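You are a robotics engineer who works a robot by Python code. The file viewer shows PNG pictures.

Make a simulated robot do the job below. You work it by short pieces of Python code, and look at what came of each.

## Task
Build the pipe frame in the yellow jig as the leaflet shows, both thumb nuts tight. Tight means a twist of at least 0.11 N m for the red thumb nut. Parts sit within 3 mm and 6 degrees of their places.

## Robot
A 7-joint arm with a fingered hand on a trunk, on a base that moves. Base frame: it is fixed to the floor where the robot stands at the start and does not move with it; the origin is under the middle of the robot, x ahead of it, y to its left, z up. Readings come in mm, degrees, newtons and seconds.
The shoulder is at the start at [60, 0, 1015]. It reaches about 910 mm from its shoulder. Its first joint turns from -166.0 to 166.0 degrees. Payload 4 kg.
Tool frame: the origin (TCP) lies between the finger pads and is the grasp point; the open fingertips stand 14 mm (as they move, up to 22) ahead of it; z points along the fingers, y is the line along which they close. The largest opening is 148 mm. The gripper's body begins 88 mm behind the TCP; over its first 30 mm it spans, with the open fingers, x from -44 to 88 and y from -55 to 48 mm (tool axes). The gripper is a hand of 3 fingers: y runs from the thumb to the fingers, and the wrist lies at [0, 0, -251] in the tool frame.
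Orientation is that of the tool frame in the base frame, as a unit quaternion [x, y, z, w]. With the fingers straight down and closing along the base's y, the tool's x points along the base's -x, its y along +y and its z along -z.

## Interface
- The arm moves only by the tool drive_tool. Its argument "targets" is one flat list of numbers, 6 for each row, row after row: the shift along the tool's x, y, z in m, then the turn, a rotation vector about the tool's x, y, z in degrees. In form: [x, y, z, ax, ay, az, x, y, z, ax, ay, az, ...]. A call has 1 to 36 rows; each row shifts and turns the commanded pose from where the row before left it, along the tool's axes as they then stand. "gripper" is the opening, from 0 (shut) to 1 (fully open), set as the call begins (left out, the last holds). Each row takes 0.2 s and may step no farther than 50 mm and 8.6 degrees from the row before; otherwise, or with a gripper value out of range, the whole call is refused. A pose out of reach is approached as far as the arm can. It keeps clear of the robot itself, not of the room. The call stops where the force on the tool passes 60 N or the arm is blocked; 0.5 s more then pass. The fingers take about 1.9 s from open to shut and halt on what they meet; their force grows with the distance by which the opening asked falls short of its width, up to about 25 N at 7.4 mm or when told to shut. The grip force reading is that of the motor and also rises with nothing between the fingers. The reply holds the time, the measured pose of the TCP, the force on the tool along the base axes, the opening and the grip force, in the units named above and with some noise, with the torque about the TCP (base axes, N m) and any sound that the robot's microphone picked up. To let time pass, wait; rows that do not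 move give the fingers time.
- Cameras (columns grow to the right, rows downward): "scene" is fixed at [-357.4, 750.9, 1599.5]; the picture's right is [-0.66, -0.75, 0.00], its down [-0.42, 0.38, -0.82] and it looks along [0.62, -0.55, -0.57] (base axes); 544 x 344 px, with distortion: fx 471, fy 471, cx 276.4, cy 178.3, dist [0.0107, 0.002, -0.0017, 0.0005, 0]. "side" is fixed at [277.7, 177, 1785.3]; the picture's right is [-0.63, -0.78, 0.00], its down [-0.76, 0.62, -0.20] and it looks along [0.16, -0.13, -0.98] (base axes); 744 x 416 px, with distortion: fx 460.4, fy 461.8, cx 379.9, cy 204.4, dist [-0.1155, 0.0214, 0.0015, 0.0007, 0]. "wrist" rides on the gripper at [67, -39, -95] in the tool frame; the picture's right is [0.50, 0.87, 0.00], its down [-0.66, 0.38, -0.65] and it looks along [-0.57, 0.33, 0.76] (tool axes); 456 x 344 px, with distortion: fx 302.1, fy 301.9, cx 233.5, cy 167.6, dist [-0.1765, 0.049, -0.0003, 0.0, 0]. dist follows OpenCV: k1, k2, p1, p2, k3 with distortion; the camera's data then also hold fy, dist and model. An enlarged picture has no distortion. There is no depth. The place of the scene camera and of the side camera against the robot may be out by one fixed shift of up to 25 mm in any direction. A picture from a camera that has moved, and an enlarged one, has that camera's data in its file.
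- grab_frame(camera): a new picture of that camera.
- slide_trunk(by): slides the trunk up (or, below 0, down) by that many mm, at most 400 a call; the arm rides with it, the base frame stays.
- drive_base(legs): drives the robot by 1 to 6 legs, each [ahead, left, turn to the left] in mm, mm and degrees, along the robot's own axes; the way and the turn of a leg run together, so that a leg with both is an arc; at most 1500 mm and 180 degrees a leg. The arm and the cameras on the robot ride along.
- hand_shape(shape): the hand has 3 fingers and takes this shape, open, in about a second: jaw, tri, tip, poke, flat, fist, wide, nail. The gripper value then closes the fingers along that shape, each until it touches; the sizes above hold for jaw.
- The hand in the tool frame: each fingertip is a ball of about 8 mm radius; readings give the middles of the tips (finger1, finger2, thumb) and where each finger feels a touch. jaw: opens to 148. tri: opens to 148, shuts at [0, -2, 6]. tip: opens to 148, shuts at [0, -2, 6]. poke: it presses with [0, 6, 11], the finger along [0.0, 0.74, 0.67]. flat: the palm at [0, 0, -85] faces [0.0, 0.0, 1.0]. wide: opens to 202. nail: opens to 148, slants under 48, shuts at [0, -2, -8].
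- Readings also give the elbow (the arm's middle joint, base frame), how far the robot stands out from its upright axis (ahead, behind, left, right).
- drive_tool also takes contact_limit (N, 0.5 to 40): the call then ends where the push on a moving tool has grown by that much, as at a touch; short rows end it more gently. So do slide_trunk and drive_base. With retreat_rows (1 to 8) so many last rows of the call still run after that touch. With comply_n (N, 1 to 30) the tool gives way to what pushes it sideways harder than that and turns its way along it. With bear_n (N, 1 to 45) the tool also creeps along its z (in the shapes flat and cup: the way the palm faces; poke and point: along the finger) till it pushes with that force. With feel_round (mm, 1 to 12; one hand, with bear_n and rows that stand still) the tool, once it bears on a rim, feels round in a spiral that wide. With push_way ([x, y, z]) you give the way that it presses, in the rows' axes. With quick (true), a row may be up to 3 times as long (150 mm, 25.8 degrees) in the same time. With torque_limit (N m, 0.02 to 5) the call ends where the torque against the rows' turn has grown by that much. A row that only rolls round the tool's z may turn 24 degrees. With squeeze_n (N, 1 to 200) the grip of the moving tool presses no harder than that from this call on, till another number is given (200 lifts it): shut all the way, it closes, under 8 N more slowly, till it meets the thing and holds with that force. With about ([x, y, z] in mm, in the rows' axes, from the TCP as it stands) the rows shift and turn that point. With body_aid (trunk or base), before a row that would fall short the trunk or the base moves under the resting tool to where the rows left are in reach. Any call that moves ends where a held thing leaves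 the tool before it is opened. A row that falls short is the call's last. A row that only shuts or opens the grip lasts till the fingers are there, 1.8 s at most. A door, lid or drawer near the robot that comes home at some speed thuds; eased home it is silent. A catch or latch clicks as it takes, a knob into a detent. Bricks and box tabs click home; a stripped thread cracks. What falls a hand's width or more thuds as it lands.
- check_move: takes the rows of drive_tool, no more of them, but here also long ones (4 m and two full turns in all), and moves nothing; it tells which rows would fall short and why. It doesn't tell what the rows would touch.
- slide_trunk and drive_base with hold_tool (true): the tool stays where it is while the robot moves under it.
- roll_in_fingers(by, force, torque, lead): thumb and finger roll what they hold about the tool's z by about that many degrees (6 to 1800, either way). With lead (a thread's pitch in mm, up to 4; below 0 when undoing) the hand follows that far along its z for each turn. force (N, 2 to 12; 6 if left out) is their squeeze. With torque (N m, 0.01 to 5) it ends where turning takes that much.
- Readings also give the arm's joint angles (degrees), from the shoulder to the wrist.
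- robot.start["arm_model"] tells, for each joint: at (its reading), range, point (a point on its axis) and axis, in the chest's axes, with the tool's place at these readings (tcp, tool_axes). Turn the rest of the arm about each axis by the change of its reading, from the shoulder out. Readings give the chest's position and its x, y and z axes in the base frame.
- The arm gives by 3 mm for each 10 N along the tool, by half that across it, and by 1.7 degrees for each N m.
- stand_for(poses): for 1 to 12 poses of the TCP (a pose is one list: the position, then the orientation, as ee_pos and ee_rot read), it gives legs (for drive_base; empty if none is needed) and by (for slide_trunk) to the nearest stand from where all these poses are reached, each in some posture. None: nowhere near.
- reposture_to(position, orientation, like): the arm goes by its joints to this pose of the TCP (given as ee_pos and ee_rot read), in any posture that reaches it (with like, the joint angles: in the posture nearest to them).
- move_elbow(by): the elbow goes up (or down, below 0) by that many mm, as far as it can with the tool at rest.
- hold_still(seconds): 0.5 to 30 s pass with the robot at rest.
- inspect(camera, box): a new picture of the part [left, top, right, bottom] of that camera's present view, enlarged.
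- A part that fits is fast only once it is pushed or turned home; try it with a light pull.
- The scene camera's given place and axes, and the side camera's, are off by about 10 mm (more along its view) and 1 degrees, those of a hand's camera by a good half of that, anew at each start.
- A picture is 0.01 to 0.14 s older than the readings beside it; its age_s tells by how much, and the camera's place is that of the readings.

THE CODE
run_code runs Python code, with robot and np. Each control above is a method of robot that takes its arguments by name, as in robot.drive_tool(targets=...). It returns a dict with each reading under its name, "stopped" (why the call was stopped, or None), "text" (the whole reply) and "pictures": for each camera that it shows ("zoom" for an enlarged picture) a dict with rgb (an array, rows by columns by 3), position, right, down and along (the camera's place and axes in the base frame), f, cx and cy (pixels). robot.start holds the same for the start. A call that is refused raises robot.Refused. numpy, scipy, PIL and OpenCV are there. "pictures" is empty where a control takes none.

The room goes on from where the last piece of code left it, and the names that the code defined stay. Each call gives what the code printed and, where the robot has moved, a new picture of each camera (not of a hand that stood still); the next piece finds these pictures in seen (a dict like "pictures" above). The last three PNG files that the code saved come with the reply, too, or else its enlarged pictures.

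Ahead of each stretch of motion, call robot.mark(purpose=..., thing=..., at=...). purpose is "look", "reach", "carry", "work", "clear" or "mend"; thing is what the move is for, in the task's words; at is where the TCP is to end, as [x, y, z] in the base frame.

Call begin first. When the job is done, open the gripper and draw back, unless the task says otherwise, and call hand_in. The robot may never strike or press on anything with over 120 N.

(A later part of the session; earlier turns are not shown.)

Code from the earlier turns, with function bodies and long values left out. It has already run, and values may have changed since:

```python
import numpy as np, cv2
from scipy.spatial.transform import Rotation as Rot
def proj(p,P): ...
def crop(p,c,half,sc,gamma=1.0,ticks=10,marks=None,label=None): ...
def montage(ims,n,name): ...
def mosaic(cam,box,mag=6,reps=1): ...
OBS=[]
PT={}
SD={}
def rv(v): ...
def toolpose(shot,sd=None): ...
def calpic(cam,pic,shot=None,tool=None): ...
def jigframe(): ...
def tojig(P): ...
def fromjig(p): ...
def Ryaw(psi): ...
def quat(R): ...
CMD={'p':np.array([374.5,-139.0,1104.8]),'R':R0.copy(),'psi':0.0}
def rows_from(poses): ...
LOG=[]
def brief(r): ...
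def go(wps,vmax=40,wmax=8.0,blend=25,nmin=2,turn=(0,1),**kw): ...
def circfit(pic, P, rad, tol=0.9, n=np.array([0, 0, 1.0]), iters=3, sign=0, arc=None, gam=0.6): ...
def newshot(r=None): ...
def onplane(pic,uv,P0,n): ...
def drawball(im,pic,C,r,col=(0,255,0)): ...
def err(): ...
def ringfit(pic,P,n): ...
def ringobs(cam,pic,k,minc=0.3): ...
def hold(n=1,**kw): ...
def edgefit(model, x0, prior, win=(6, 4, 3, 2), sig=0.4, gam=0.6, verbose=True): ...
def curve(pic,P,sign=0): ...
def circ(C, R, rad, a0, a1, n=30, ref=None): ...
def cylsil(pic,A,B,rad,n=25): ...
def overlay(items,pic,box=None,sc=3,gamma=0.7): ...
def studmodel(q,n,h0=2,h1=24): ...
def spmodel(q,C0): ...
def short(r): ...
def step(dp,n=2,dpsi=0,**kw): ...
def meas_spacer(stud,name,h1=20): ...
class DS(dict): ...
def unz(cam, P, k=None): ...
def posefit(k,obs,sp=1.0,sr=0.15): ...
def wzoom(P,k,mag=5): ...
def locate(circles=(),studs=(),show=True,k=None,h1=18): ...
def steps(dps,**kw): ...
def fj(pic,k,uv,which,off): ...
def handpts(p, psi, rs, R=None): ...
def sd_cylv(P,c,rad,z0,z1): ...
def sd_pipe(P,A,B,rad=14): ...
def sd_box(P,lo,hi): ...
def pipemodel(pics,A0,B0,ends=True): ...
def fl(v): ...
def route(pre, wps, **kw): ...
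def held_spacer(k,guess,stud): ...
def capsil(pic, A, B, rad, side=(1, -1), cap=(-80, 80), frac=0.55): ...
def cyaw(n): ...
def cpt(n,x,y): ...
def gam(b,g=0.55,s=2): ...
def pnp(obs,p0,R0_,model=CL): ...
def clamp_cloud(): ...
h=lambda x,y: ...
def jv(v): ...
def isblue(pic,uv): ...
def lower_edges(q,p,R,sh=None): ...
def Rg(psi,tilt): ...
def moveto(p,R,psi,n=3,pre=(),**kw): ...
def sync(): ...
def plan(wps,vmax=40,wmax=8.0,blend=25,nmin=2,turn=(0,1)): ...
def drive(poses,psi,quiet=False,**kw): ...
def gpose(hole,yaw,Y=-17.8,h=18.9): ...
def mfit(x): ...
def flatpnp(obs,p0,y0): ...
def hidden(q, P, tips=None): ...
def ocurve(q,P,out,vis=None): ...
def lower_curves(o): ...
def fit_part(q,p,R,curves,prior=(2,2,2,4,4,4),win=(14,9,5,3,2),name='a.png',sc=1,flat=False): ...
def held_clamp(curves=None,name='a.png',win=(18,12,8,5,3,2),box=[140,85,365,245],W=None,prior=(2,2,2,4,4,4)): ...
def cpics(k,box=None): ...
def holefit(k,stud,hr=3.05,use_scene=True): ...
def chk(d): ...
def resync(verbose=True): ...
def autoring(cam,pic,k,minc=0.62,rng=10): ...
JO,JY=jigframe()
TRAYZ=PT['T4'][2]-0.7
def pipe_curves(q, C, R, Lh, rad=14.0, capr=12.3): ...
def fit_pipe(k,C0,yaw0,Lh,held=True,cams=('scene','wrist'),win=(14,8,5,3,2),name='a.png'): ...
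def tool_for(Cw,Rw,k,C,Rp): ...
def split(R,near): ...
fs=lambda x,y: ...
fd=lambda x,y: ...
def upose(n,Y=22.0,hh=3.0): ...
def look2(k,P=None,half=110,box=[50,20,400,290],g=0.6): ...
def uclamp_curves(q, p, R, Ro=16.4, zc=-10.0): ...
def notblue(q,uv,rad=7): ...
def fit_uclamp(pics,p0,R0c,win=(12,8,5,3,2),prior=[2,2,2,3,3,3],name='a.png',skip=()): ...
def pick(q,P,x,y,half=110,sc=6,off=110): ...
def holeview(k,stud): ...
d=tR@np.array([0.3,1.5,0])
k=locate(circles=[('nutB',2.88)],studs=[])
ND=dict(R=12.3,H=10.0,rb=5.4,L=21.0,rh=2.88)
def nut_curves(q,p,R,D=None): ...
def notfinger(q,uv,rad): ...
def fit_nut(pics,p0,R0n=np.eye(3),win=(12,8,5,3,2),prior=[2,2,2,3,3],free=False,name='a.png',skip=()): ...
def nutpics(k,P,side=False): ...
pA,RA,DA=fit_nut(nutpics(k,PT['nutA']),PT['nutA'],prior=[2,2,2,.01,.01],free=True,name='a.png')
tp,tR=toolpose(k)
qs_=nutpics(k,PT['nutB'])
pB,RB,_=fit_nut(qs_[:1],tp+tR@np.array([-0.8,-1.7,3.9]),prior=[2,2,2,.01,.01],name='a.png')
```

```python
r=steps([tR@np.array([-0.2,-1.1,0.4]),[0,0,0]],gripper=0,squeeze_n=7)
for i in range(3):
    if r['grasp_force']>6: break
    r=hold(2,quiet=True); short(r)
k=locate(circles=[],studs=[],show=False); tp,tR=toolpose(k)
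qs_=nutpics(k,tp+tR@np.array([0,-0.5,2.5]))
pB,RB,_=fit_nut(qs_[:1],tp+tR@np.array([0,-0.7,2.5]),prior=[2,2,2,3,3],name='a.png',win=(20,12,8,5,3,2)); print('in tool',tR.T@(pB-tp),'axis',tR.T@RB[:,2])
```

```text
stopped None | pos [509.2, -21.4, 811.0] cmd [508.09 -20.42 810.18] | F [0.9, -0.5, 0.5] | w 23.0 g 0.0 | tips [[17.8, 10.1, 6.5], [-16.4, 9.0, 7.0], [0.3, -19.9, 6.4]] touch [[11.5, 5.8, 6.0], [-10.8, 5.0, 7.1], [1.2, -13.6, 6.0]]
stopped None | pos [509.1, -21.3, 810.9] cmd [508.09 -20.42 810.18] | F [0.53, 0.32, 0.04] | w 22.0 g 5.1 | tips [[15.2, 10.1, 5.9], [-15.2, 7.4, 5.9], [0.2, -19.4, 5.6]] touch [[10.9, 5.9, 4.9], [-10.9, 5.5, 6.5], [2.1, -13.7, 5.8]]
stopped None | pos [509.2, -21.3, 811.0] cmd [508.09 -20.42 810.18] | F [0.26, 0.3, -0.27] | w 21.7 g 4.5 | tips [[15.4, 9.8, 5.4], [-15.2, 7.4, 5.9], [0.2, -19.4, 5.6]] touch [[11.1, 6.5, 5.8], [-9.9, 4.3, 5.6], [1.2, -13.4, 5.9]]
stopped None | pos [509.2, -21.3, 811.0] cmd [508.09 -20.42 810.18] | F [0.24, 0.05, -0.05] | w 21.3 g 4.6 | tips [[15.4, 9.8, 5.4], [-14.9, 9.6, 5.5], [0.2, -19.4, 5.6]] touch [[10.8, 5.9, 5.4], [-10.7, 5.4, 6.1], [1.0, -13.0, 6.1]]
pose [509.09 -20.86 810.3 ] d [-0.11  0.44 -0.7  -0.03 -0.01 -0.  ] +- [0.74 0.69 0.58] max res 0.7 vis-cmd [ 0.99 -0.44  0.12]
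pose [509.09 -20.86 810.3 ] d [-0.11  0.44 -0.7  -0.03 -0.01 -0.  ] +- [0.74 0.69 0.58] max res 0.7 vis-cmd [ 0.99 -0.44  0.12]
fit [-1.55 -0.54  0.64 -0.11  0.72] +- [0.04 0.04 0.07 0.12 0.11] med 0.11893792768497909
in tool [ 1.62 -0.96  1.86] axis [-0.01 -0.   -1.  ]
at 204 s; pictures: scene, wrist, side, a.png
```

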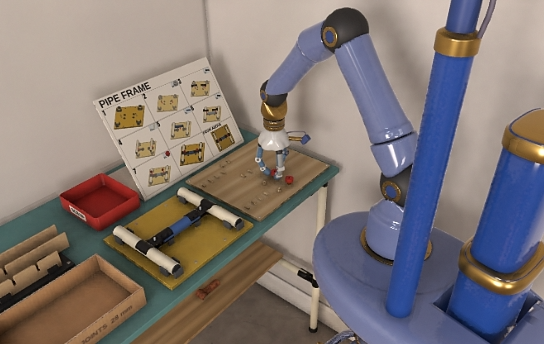

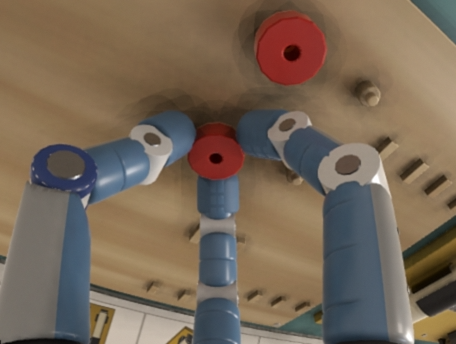

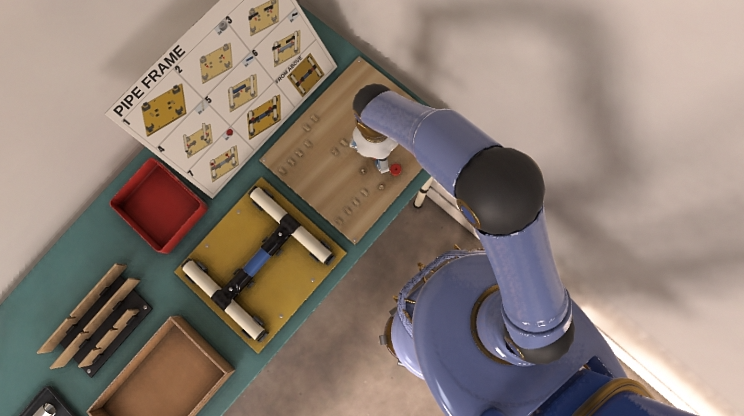

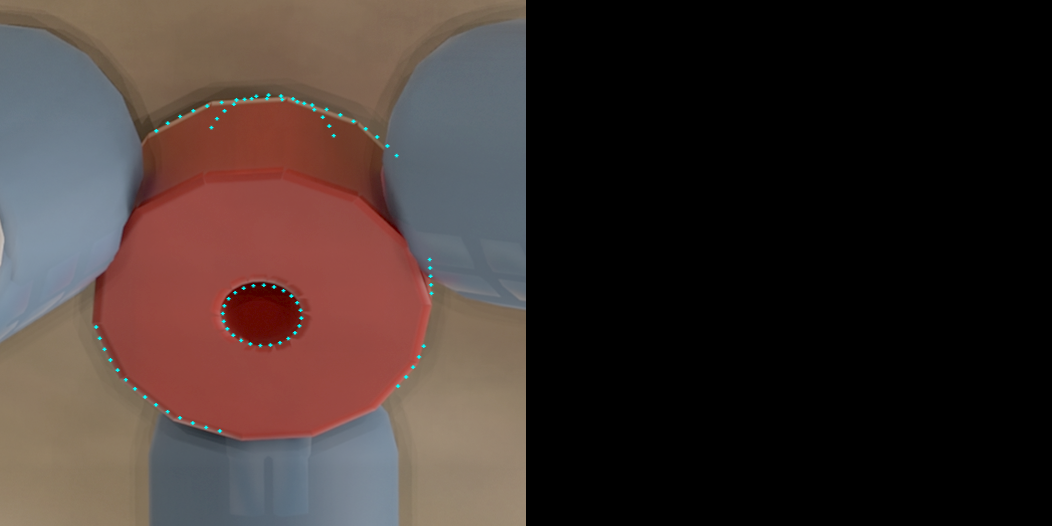

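```python
HN={'p':np.array([0.5,-0.5,3.0]),'a':np.array([0,0,1.])}
R1=Ryaw(70); T=PT['sLt']+[0,0,6+21.2]-R1@HN['p']; print(T)
robot.mark(purpose="carry",thing="first red thumb nut",at=list(T-[0,0,7]))
p0=CMD['p'].copy()
r=route([[0,0,2],[0,0,6],[0,0,14]],[np.r_[p0[:2],872],np.r_[T[:2],872],(T,70,0)],vmax=36,blend=22,turn=(0.25,0.92))
k=locate(circles=[(n,3.95) for n in ('J1','J2','J3','J4')],studs=[]); tp,tR=toolpose(k)
qw,qs2=look2(k,P=PT['sLt']+[0,0,10],half=90)
```

```text
[468.86 400.11 850.81]
19 rows
stopped None | pos [467.7, 397.7, 850.0] cmd [468.86 400.11 850.81] | F [-0.7, 0.0, 0.0] | w 20.7 g 4.6 | tips [[15.5, 8.9, 5.0], [-15.0, 8.2, 6.3], [0.2, -19.4, 5.6]] touch [[11.3, 6.6, 6.0], [-9.9, 5.2, 6.3], [0.6, -13.4, 6.5]]
joints [-34.2, 47.0, 17.2, 72.4, -14.2, 62.5, -107.1]
pose [467.56 397.46 849.98] d [-0.14 -0.24 -0.02  0.   -0.01  0.01] +- [0.79 0.48 0.6 ] max res 0.3 vis-cmd [-1.3  -2.65 -0.83]
pose [468.61 397.08 849.28] d [ 0.91 -0.62 -0.72 -0.01 -0.03  0.13] +- [0.11 0.06 0.11] max res 0.9 vis-cmd [-0.25 -3.03 -1.52]
at 208 s; pictures: scene, wrist, side, loc.png, a.png, b.png
```

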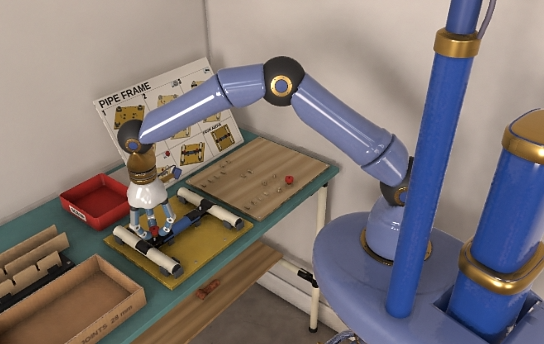

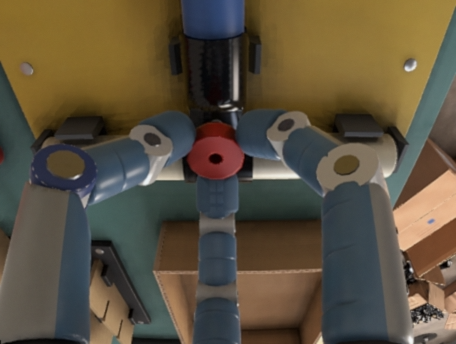

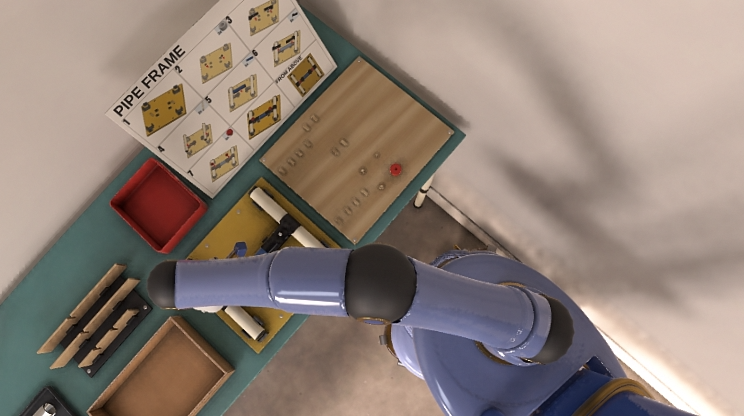

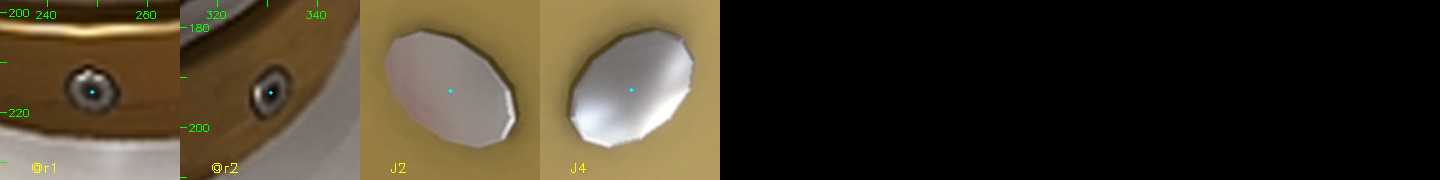

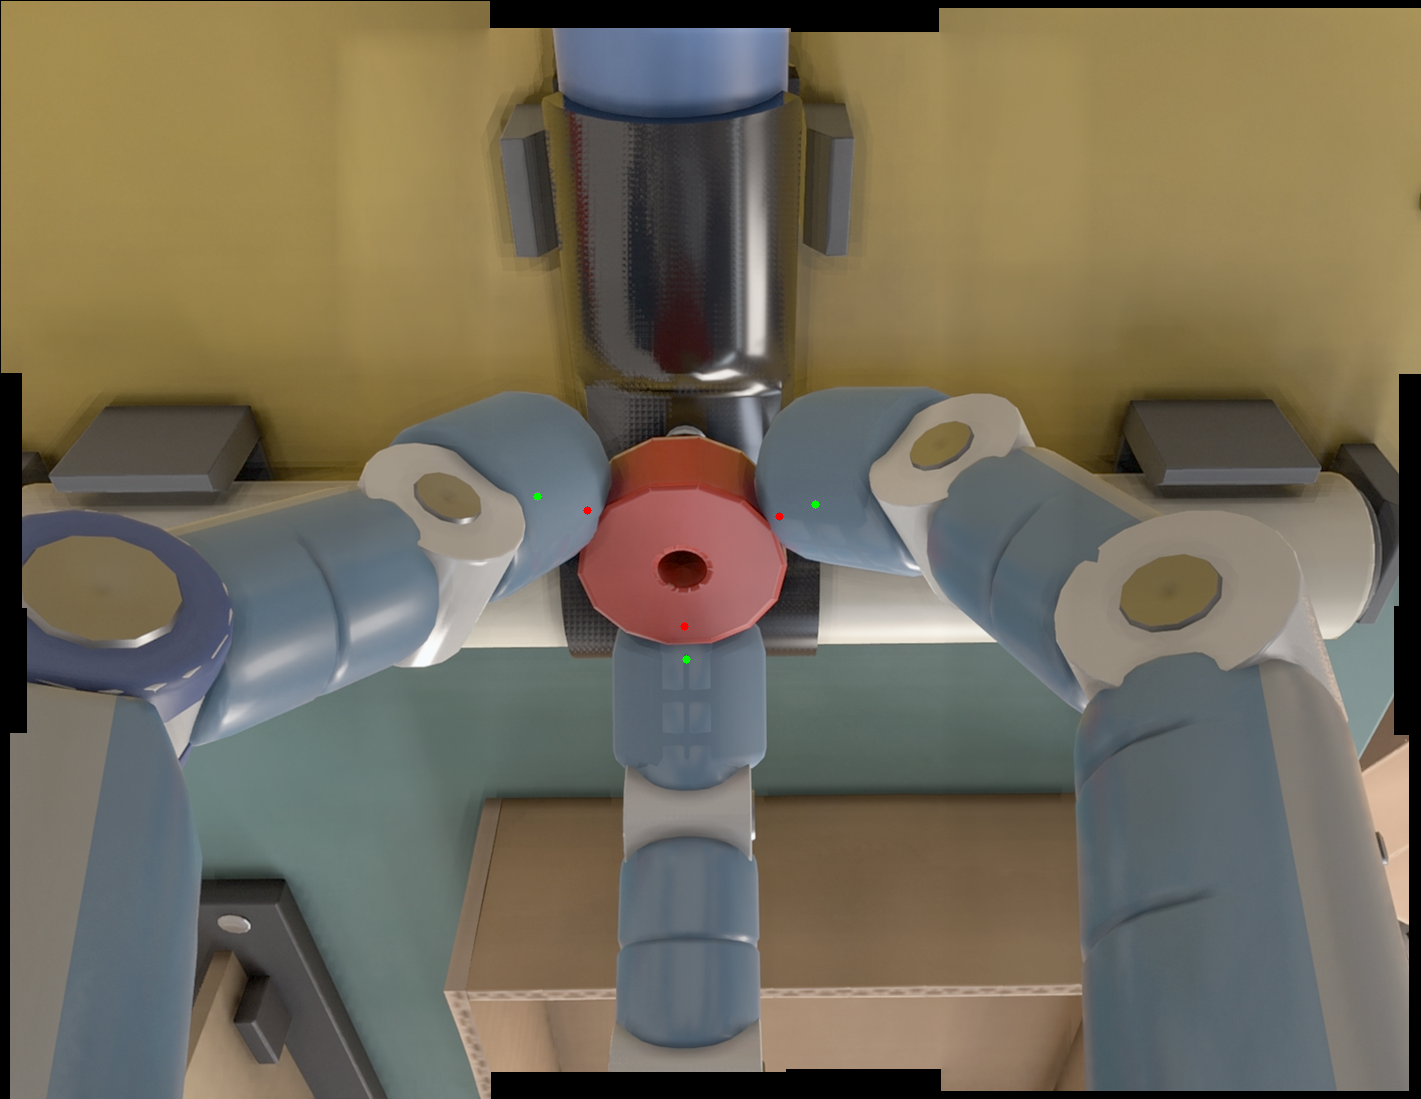

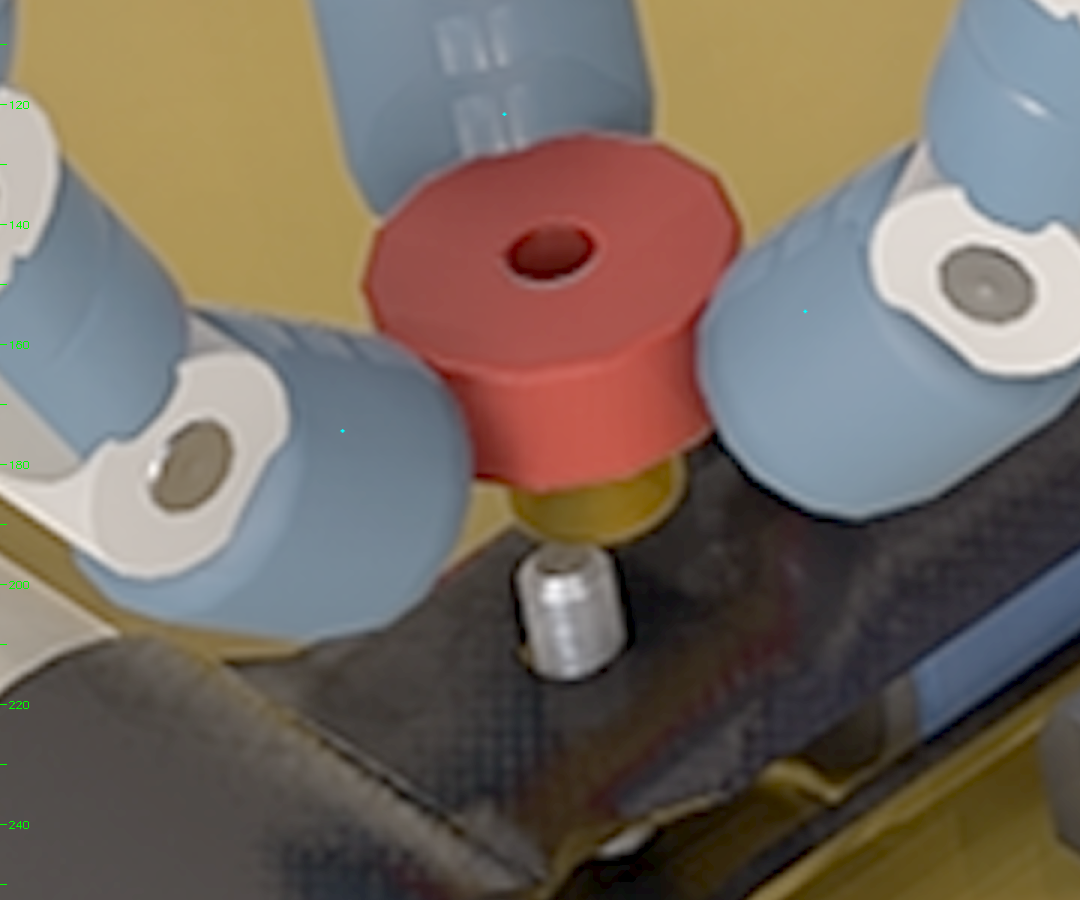

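```python
def nutstate(k,stud,name='a.png',win=(14,10,6,3,2),skip=((0,'bossbot'),)):
    tp,tR=toolpose(k); P=tp+tR@HN['p']; pics=nutpics(k,P)
    a=-(tR@HN['a']); R0n=Rot.align_vectors([a],[[0,0,1.]])[0].as_matrix()
    p,R,_=fit_nut(pics,P,R0n,prior=[1.5,1.5,1.5,2,2],name=name,win=win,skip=skip)
    bot=p-R[:,2]*ND['L']; tl=np.degrees(rv([0,0,-JY])@R[:,2])
    print('nut top in tool',tR.T@(p-tp),'axis in tool (deg)',np.degrees(-tR.T@R[:,2])[:2],'| top jig',tojig(p),'bottom-stud (jig)',tojig(bot)-tojig(PT[stud]),'lean x,y deg',tl[:2]); return p,R
p,Rn=nutstate(k,'sLt')
```

```text
fit [ 0.22 -0.28 -0.1   1.02 -0.32] +- [0.01 0.03 0.03 0.16 0.26] med 0.31339185986940205
nut top in tool [ 0.69 -0.8   3.1 ] axis in tool (deg) [-1.07  0.05] | top jig [-0.61 72.66 57.56] bottom-stud (jig) [-0.35 -2.94  4.39] lean x,y deg [-0.68 -0.88]
at 208 s; pictures: a.png
```

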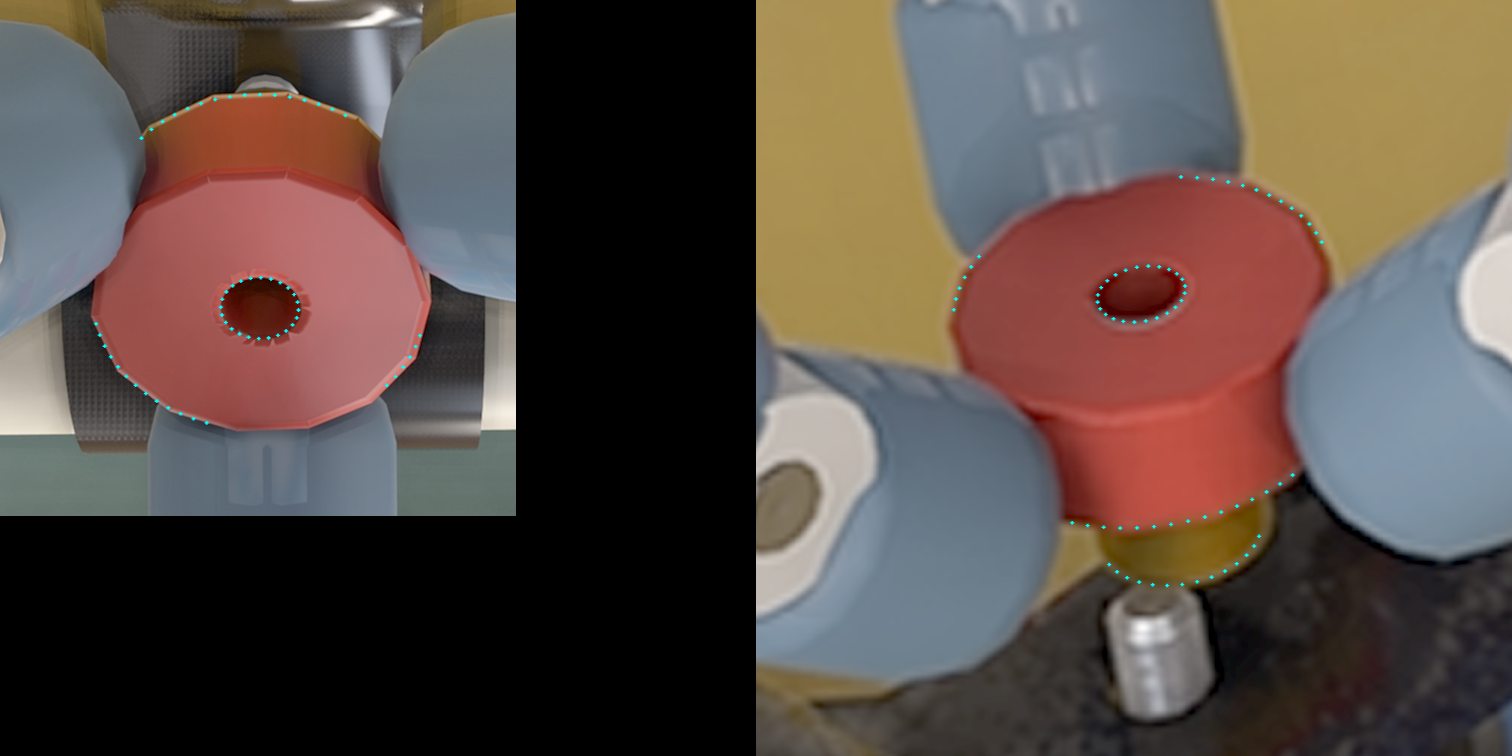

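```python
HN['p']=np.array([0.69,-0.8,3.1]); HN['a']=np.array([-0.012,0,1.])
r=steps([jv([0.2,1.3,-0.7]),jv([0.1,1.0,-1.0]),[0,0,-0.8]],contact_limit=2.5)
k=locate(circles=[(n,3.95) for n in ('J2','J4')],studs=[],show=False)
p,Rn=nutstate(k,'sLt')
```

```text
stopped None | pos [469.2, 400.5, 848.1] cmd [468.75 402.43 848.31] | F [-0.6, 0.2, -0.2] | w 21.3 g 4.8 | tips [[15.5, 8.9, 5.0], [-15.0, 8.2, 6.3], [0.2, -19.4, 5.6]] touch [[11.2, 6.6, 5.6], [-10.4, 4.9, 5.9], [1.6, -12.4, 5.6]]
pose [469.1  399.91 848.37] d [-0.1  -0.59  0.27  0.03 -0.    0.  ] +- [0.8  0.49 0.61] max res 0.6 vis-cmd [ 0.35 -2.51  0.06]
pose [469.2  400.17 848.25] d [ 0.   -0.33  0.15  0.13  0.01  0.11] +- [0.11 0.06 0.11] max res 0.8 vis-cmd [ 0.45 -2.26 -0.06]
fit [ 0.15 -0.04  0.25 -0.02  0.93] +- [0.02 0.03 0.03 0.14 0.2 ] med 0.3335101651747918
nut top in tool [ 0.68 -0.95  2.85] axis in tool (deg) [-0.35  0.86] | top jig [ 0.65 75.55 56.77] bottom-stud (jig) [ 0.5  -0.08  3.6 ] lean x,y deg [ 0.4  -0.81]
at 209 s; pictures: scene, wrist, side, a.png
```

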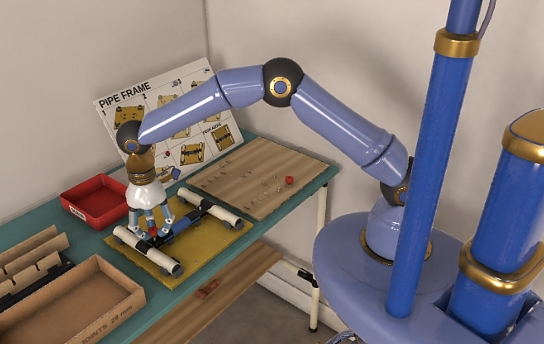

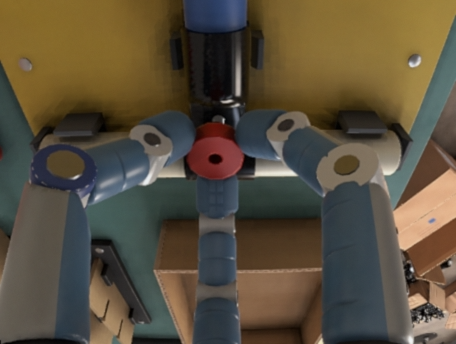

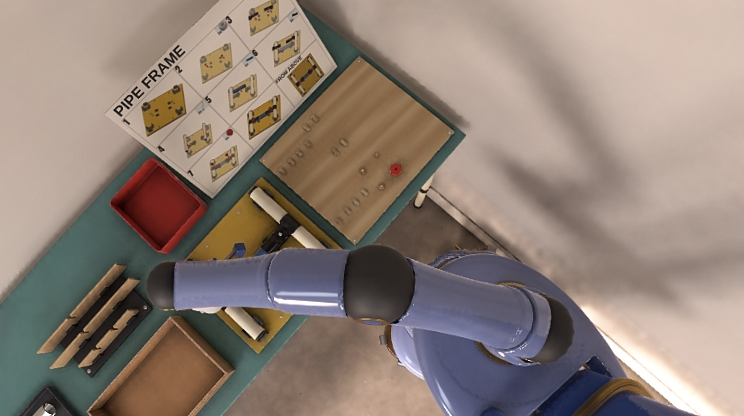

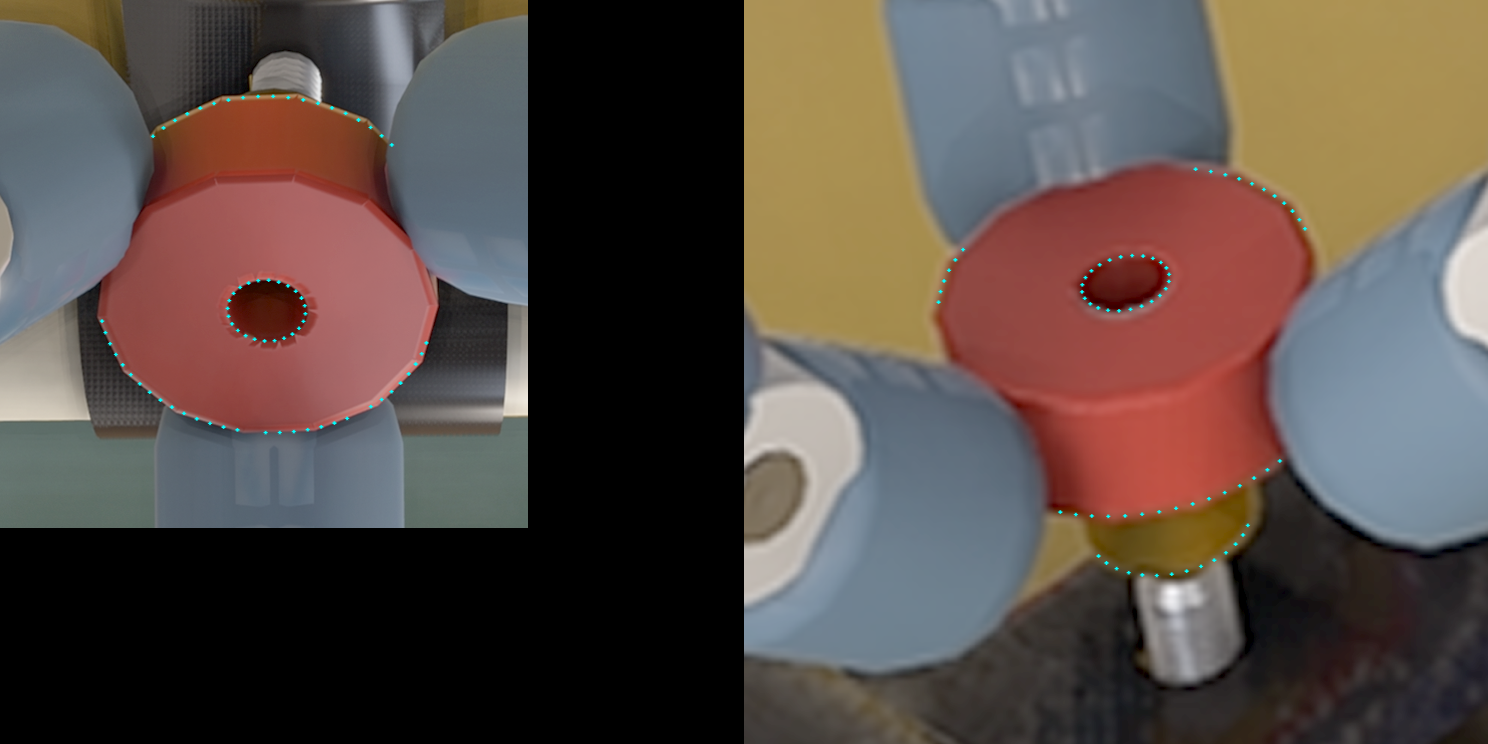

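```python
HN['p']=np.array([0.68,-0.88,3.0]); HN['a']=np.array([-0.01,0.007,1.])
r=steps([jv([-0.45,-0.1,-1.2]),[0,0,-1.2],[0,0,-1.1],[0,0,-1.0],[0,0,-0.9],[0,0,-0.8],[0,0,-0.7]],contact_limit=2.5)
if r['stopped']: resync()
k=locate(circles=[(n,3.95) for n in ('J2','J4')],studs=[],show=False)
p,Rn=nutstate(k,'sLt')
```

```text
stopped stopped in row 7: the force on the tool changed by as much as was asked; the commanded pose now lies on the row's line, as far along as the tool got | pos [468.6, 402.8, 842.2] cmd [468.6 402.8 842.2] | F [0.2, -0.8, 1.3] | w 21.9 g 6.5 | tips [[16.8, 9.1, 5.2], [-14.2, 7.9, 6.4], [0.2, -19.4, 5.6]] touch [[10.9, 5.9, 5.3], [-10.2, 4.9, 6.0], [1.9, -12.7, 5.1]]
   > stopped in row 7: the force on the tool changed by as much as was asked; the commanded pose now lies on the row's line, as far along as the tool got
resync [-0.05 -0.86  0.09] [0.06 0.17 0.13] rms 0.39
pose [468.03 401.07 842.22] d [-0.57 -1.73  0.02  0.08 -0.03  0.01] +- [0.84 0.53 0.64] max res 1.7 vis-cmd [-0.53 -0.87 -0.07]
pose [468.58 400.85 841.72] d [-0.02 -1.95 -0.48  0.09 -0.    0.08] +- [0.1  0.06 0.1 ] max res 2.0 vis-cmd [ 0.03 -1.09 -0.56]
fit [ 0.09 -0.42  0.52  0.86  0.26] +- [0.02 0.03 0.03 0.17 0.23] med 0.35487006534141563
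nut top in tool [ 1.04 -1.11  2.47] axis in tool (deg) [-1.3   0.94] | top jig [ 0.11 75.93 50.62] bottom-stud (jig) [ 0.12  0.6  -2.55] lean x,y deg [-0.01 -1.62]
at 211 s; pictures: scene, wrist, side, a.png
```

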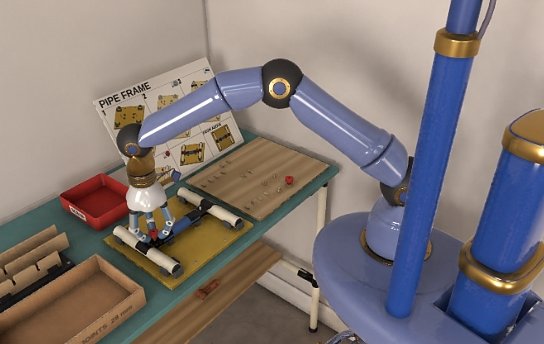

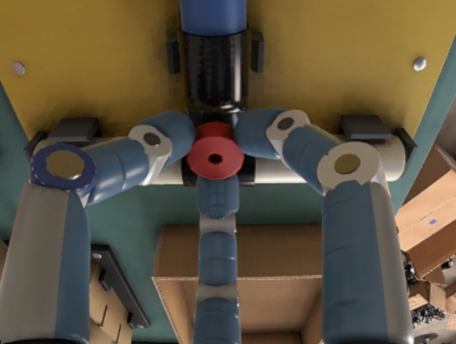

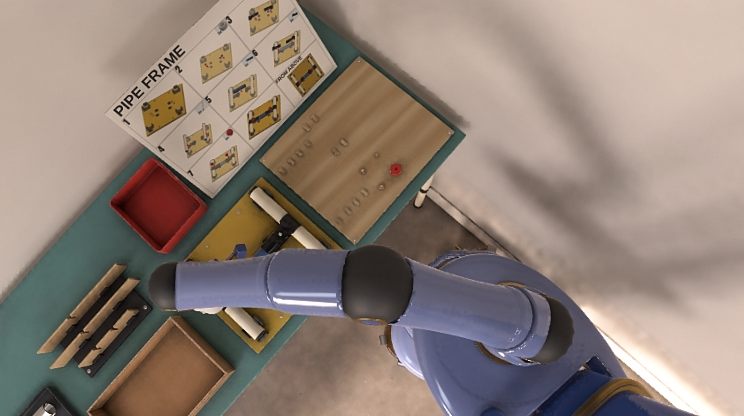

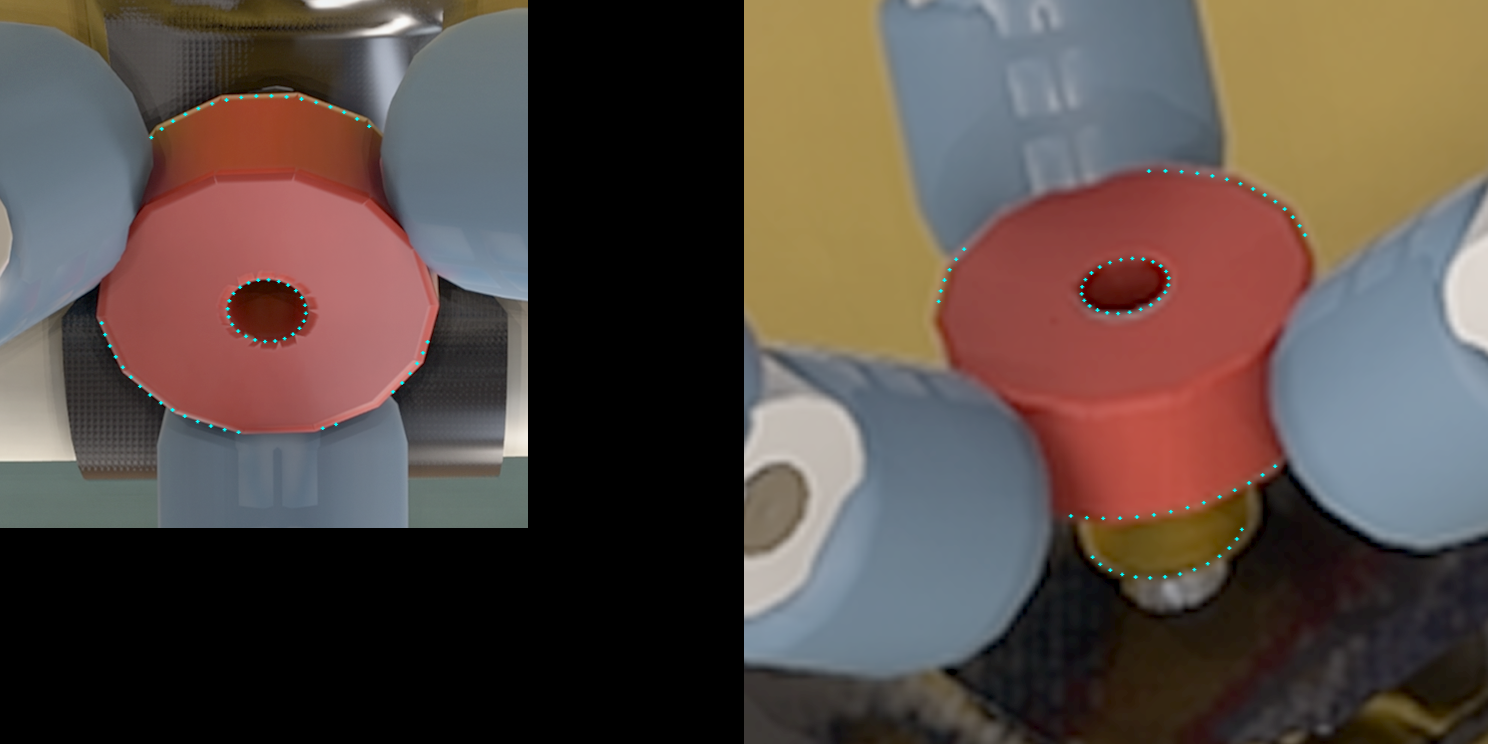

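```python
robot.mark(purpose="work",thing="first red thumb nut",at=list(CMD['p']-[0,0,4]))
last=r=robot.roll_in_fingers(by=360,force=6,torque=0.15,lead=1.0); LOG.append(r); print(r['text'])
sync(); resync()
k=locate(circles=[(n,3.95) for n in ('J2','J4')],studs=[],show=False)
p,Rn=nutstate(k,'sLt')
```

```text
t: 231.2
ee_pos: [468.8, 399.0, 840.7]
ee_rot: [0.82, 0.572, -0.003, -0.003]
force: [0.0, 0.2, 0.0]
mean force: [0.43, -0.12, -0.15]
ft_torque: [0.02, 0.01, 0.0]
width: 32.8
grasp_force: 0.1
shape: tip
fingertips: [[21.9, 12.8, 5.9], [-21.2, 11.8, 5.7], [-0.1, -23.8, 6.4]]
joint angles: [-52.7, 48.1, -14.7, 71.5, 12.8, 62.3, 56.8]
elbow: [233.7, 212.4, 1212.5]
trunk travel left (down, up): [-449.0, 141.0]
robot x, y, heading: [1.9, 1.6, -0.1]
stands out: [525.0, 350.0, 506.0, 315.0]
chest position: [1.1, -0.0, 1013.2]
chest axes: [[1.0, 0.0, -0.0001], [0.0, 1.0, -0.0002], [0.0001, 0.0002, 1.0]]
fingers rolled: 360.0
strokes: 3
resync [-0.95  0.51  0.26] [-0.02 -0.24 -0.09] rms 0.53
pose [469.1  399.66 840.82] d [ 0.3   0.66  0.12 -0.05  0.02  0.  ] +- [0.8  0.49 0.61] max res 0.7 vis-cmd [ 1.25  0.15 -0.14]
pose [468.88 399.65 840.84] d [ 0.08  0.65  0.14 -0.07  0.08 -0.01] +- [0.62 0.41 0.59] max res 0.7 vis-cmd [ 1.03  0.14 -0.12]
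fit [ 1.09 -0.53  1.07 -0.2  -0.37] +- [0.02 0.05 0.07 0.13 0.18] med 0.3623657139804869
nut top in tool [0.56 0.32 1.92] axis in tool (deg) [-0.63  0.82] | top jig [ 0.29 76.48 50.29] bottom-stud (jig) [ 0.24  0.24 -2.88] lean x,y deg [0.15 0.84]
at 231 s; pictures: scene, wrist, side, a.png
```

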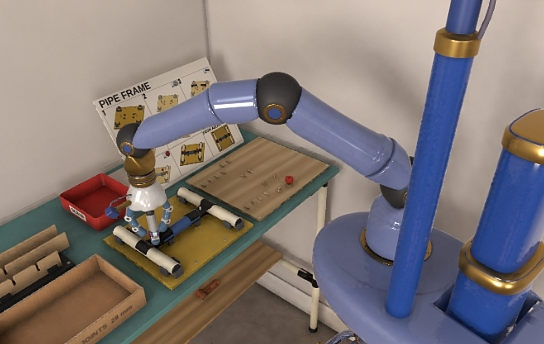

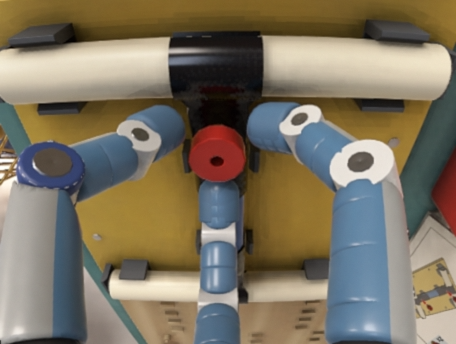

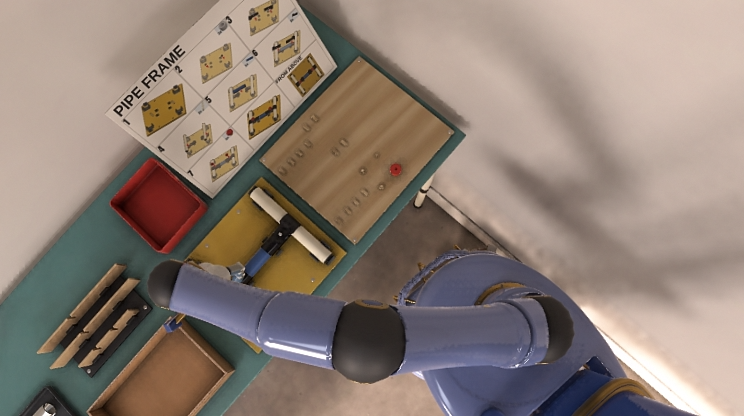

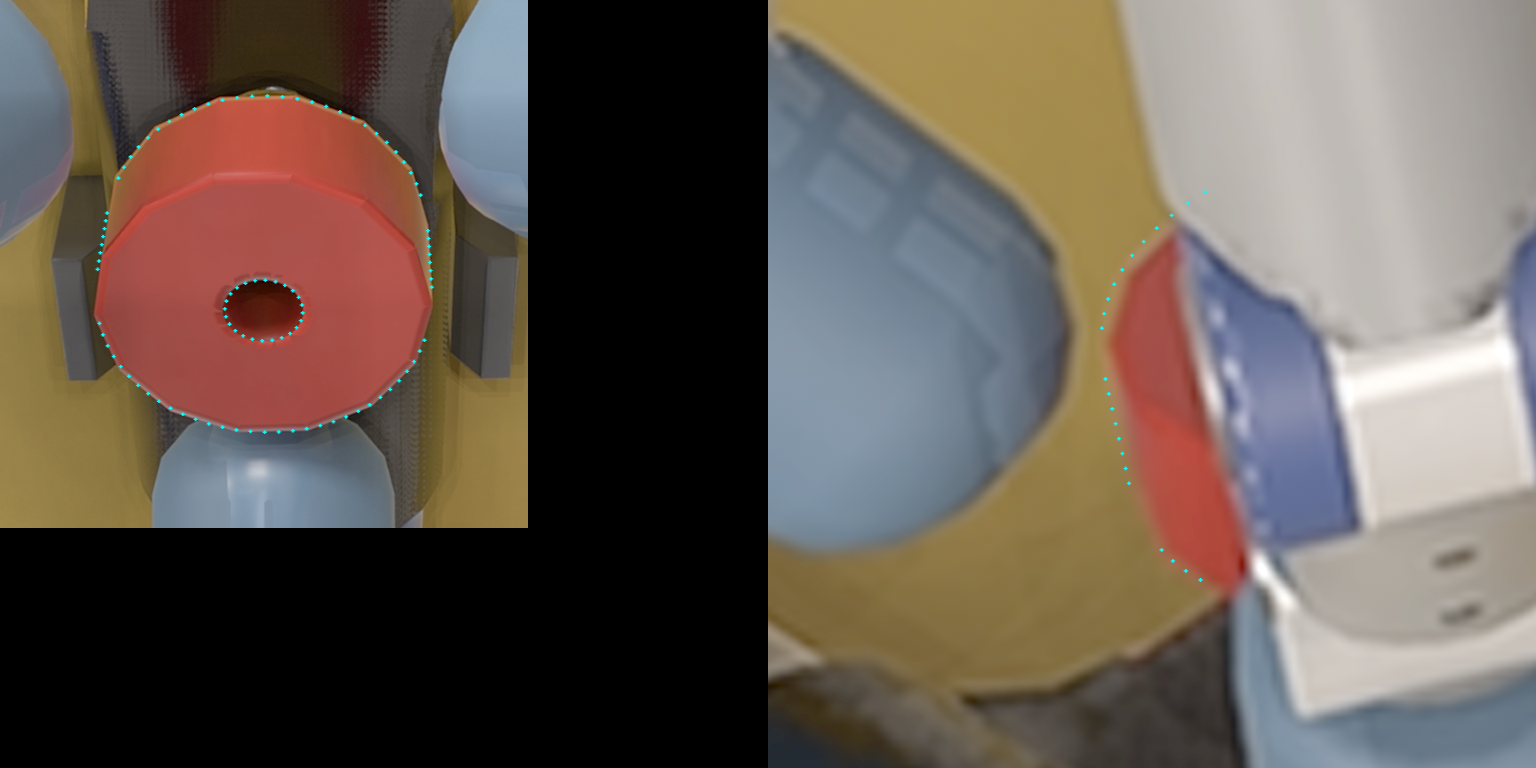

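```python
OBS[:]=[o for o in OBS if not(o[1]==k and o[2] in('J2','J4'))]
k=locate(circles=[(n,3.95) for n in ('J1','J3')],studs=['sRt'],k=k)
def nutheight(k,stud,z0):
    tp,tR=toolpose(k); P=PT[stud].copy(); P[2]=JO[2]+z0; pics=nutpics(k,P)
    p,R,_=fit_nut(pics,P,prior=[.3,.3,2,.3,.3],name='a.png',win=(14,10,6,3,2),skip=((0,'bossbot'),)); print('nut top jig',tojig(p),'in tool',tR.T@(p-tp)); return p
p=nutheight(k,'sLt',49.7)
```

```text
pose [469.09 399.66 840.82] d [ 0.29  0.66  0.12 -0.05  0.02 -0.  ] +- [0.8  0.49 0.61] max res 0.7 vis-cmd [ 1.24  0.15 -0.14]
pose [468.81 399.72 840.99] d [ 0.01  0.72  0.29 -0.06  0.03 -0.02] +- [0.3  0.35 0.41] max res 0.7 vis-cmd [0.96 0.2  0.03]
fit [ 0.11  0.8   0.92 -0.84  0.  ] +- [0.01 0.05 0.06 0.14 0.15] med 0.28566494064360703
nut top jig [ 0.24 76.69 50.62] in tool [0.68 0.26 1.74]
at 231 s; pictures: loc.png, a.png
```

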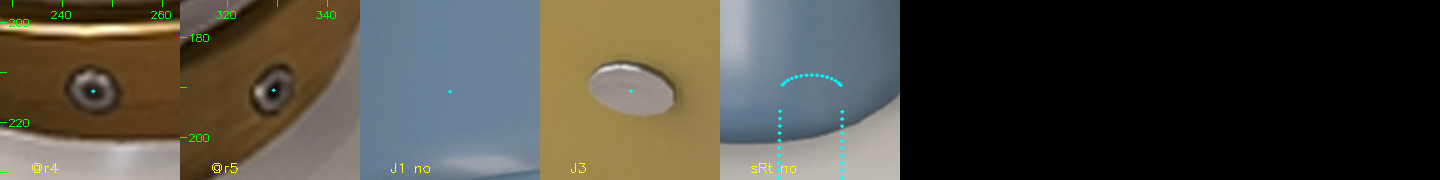

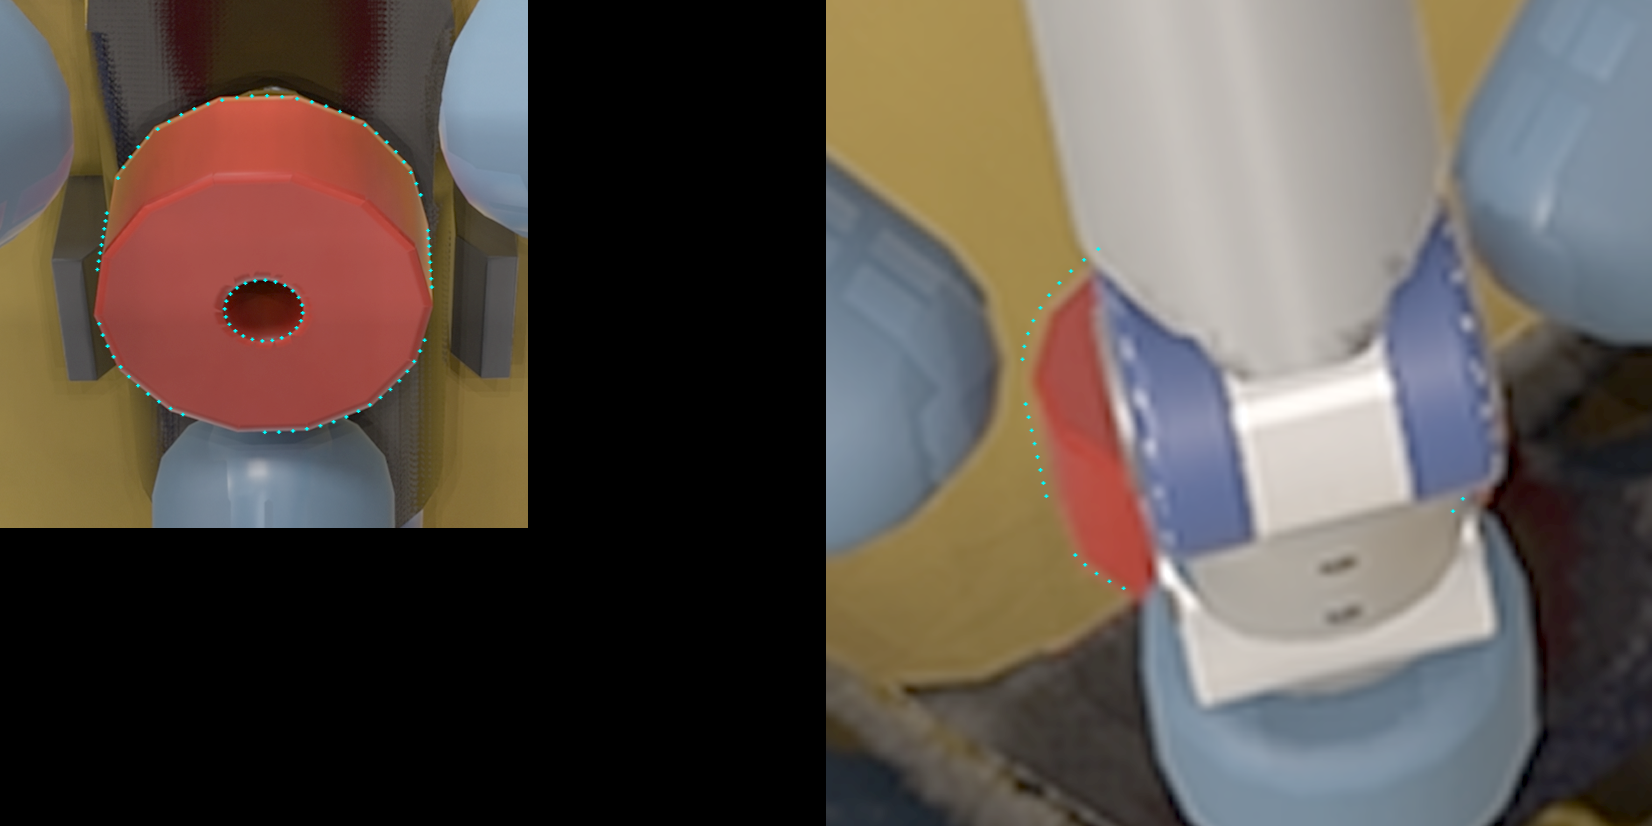

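```python
last=r=robot.roll_in_fingers(by=1500,force=9,torque=0.17,lead=0.65); LOG.append(r); print(r['text'])
sync(); resync()
k=locate(circles=[(n,3.95) for n in ('J1','J2','J3','J4')],studs=[])
qw,qs2=look2(k,P=PT['sLt']+[0,0,5],half=90)
```

```text
t: 291.4
ee_pos: [468.0, 399.3, 837.1]
ee_rot: [0.937, -0.349, -0.001, -0.003]
force: [1.3, -0.1, -0.8]
mean force: [0.48, 0.75, -0.21]
ft_torque: [0.0, -0.01, 0.02]
width: 29.7
grasp_force: 0.0
shape: tip
fingertips: [[20.7, 11.4, 4.6], [-18.2, 10.7, 5.7], [-0.2, -22.4, 4.8]]
joint angles: [-60.5, 50.1, -28.4, 72.7, 24.4, 62.8, 160.6]
elbow: [212.0, 234.7, 1205.1]
trunk travel left (down, up): [-449.0, 141.0]
robot x, y, heading: [1.9, 1.6, -0.1]
stands out: [576.0, 350.0, 455.0, 315.0]
chest position: [1.1, -0.0, 1013.2]
chest axes: [[1.0, 0.0, -0.0001], [0.0, 1.0, -0.0002], [0.0001, 0.0002, 1.0]]
fingers rolled: 1010.0
strokes: 7
resync [0.31 0.2  0.23] [-0.09 -0.1  -0.16] rms 0.39
pose [468.38 399.6  837.45] d [ 0.38  0.3   0.35 -0.02  0.03 -0.01] +- [0.82 0.5  0.64] max res 0.4 vis-cmd [0.07 0.1  0.12]
pose [469.   399.08 836.94] d [ 1.   -0.22 -0.16 -0.09  0.03 -0.06] +- [0.18 0.21 0.31] max res 1.0 vis-cmd [ 0.69 -0.42 -0.38]
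at 291 s; pictures: scene, wrist, side, loc.png, a.png, b.png
```

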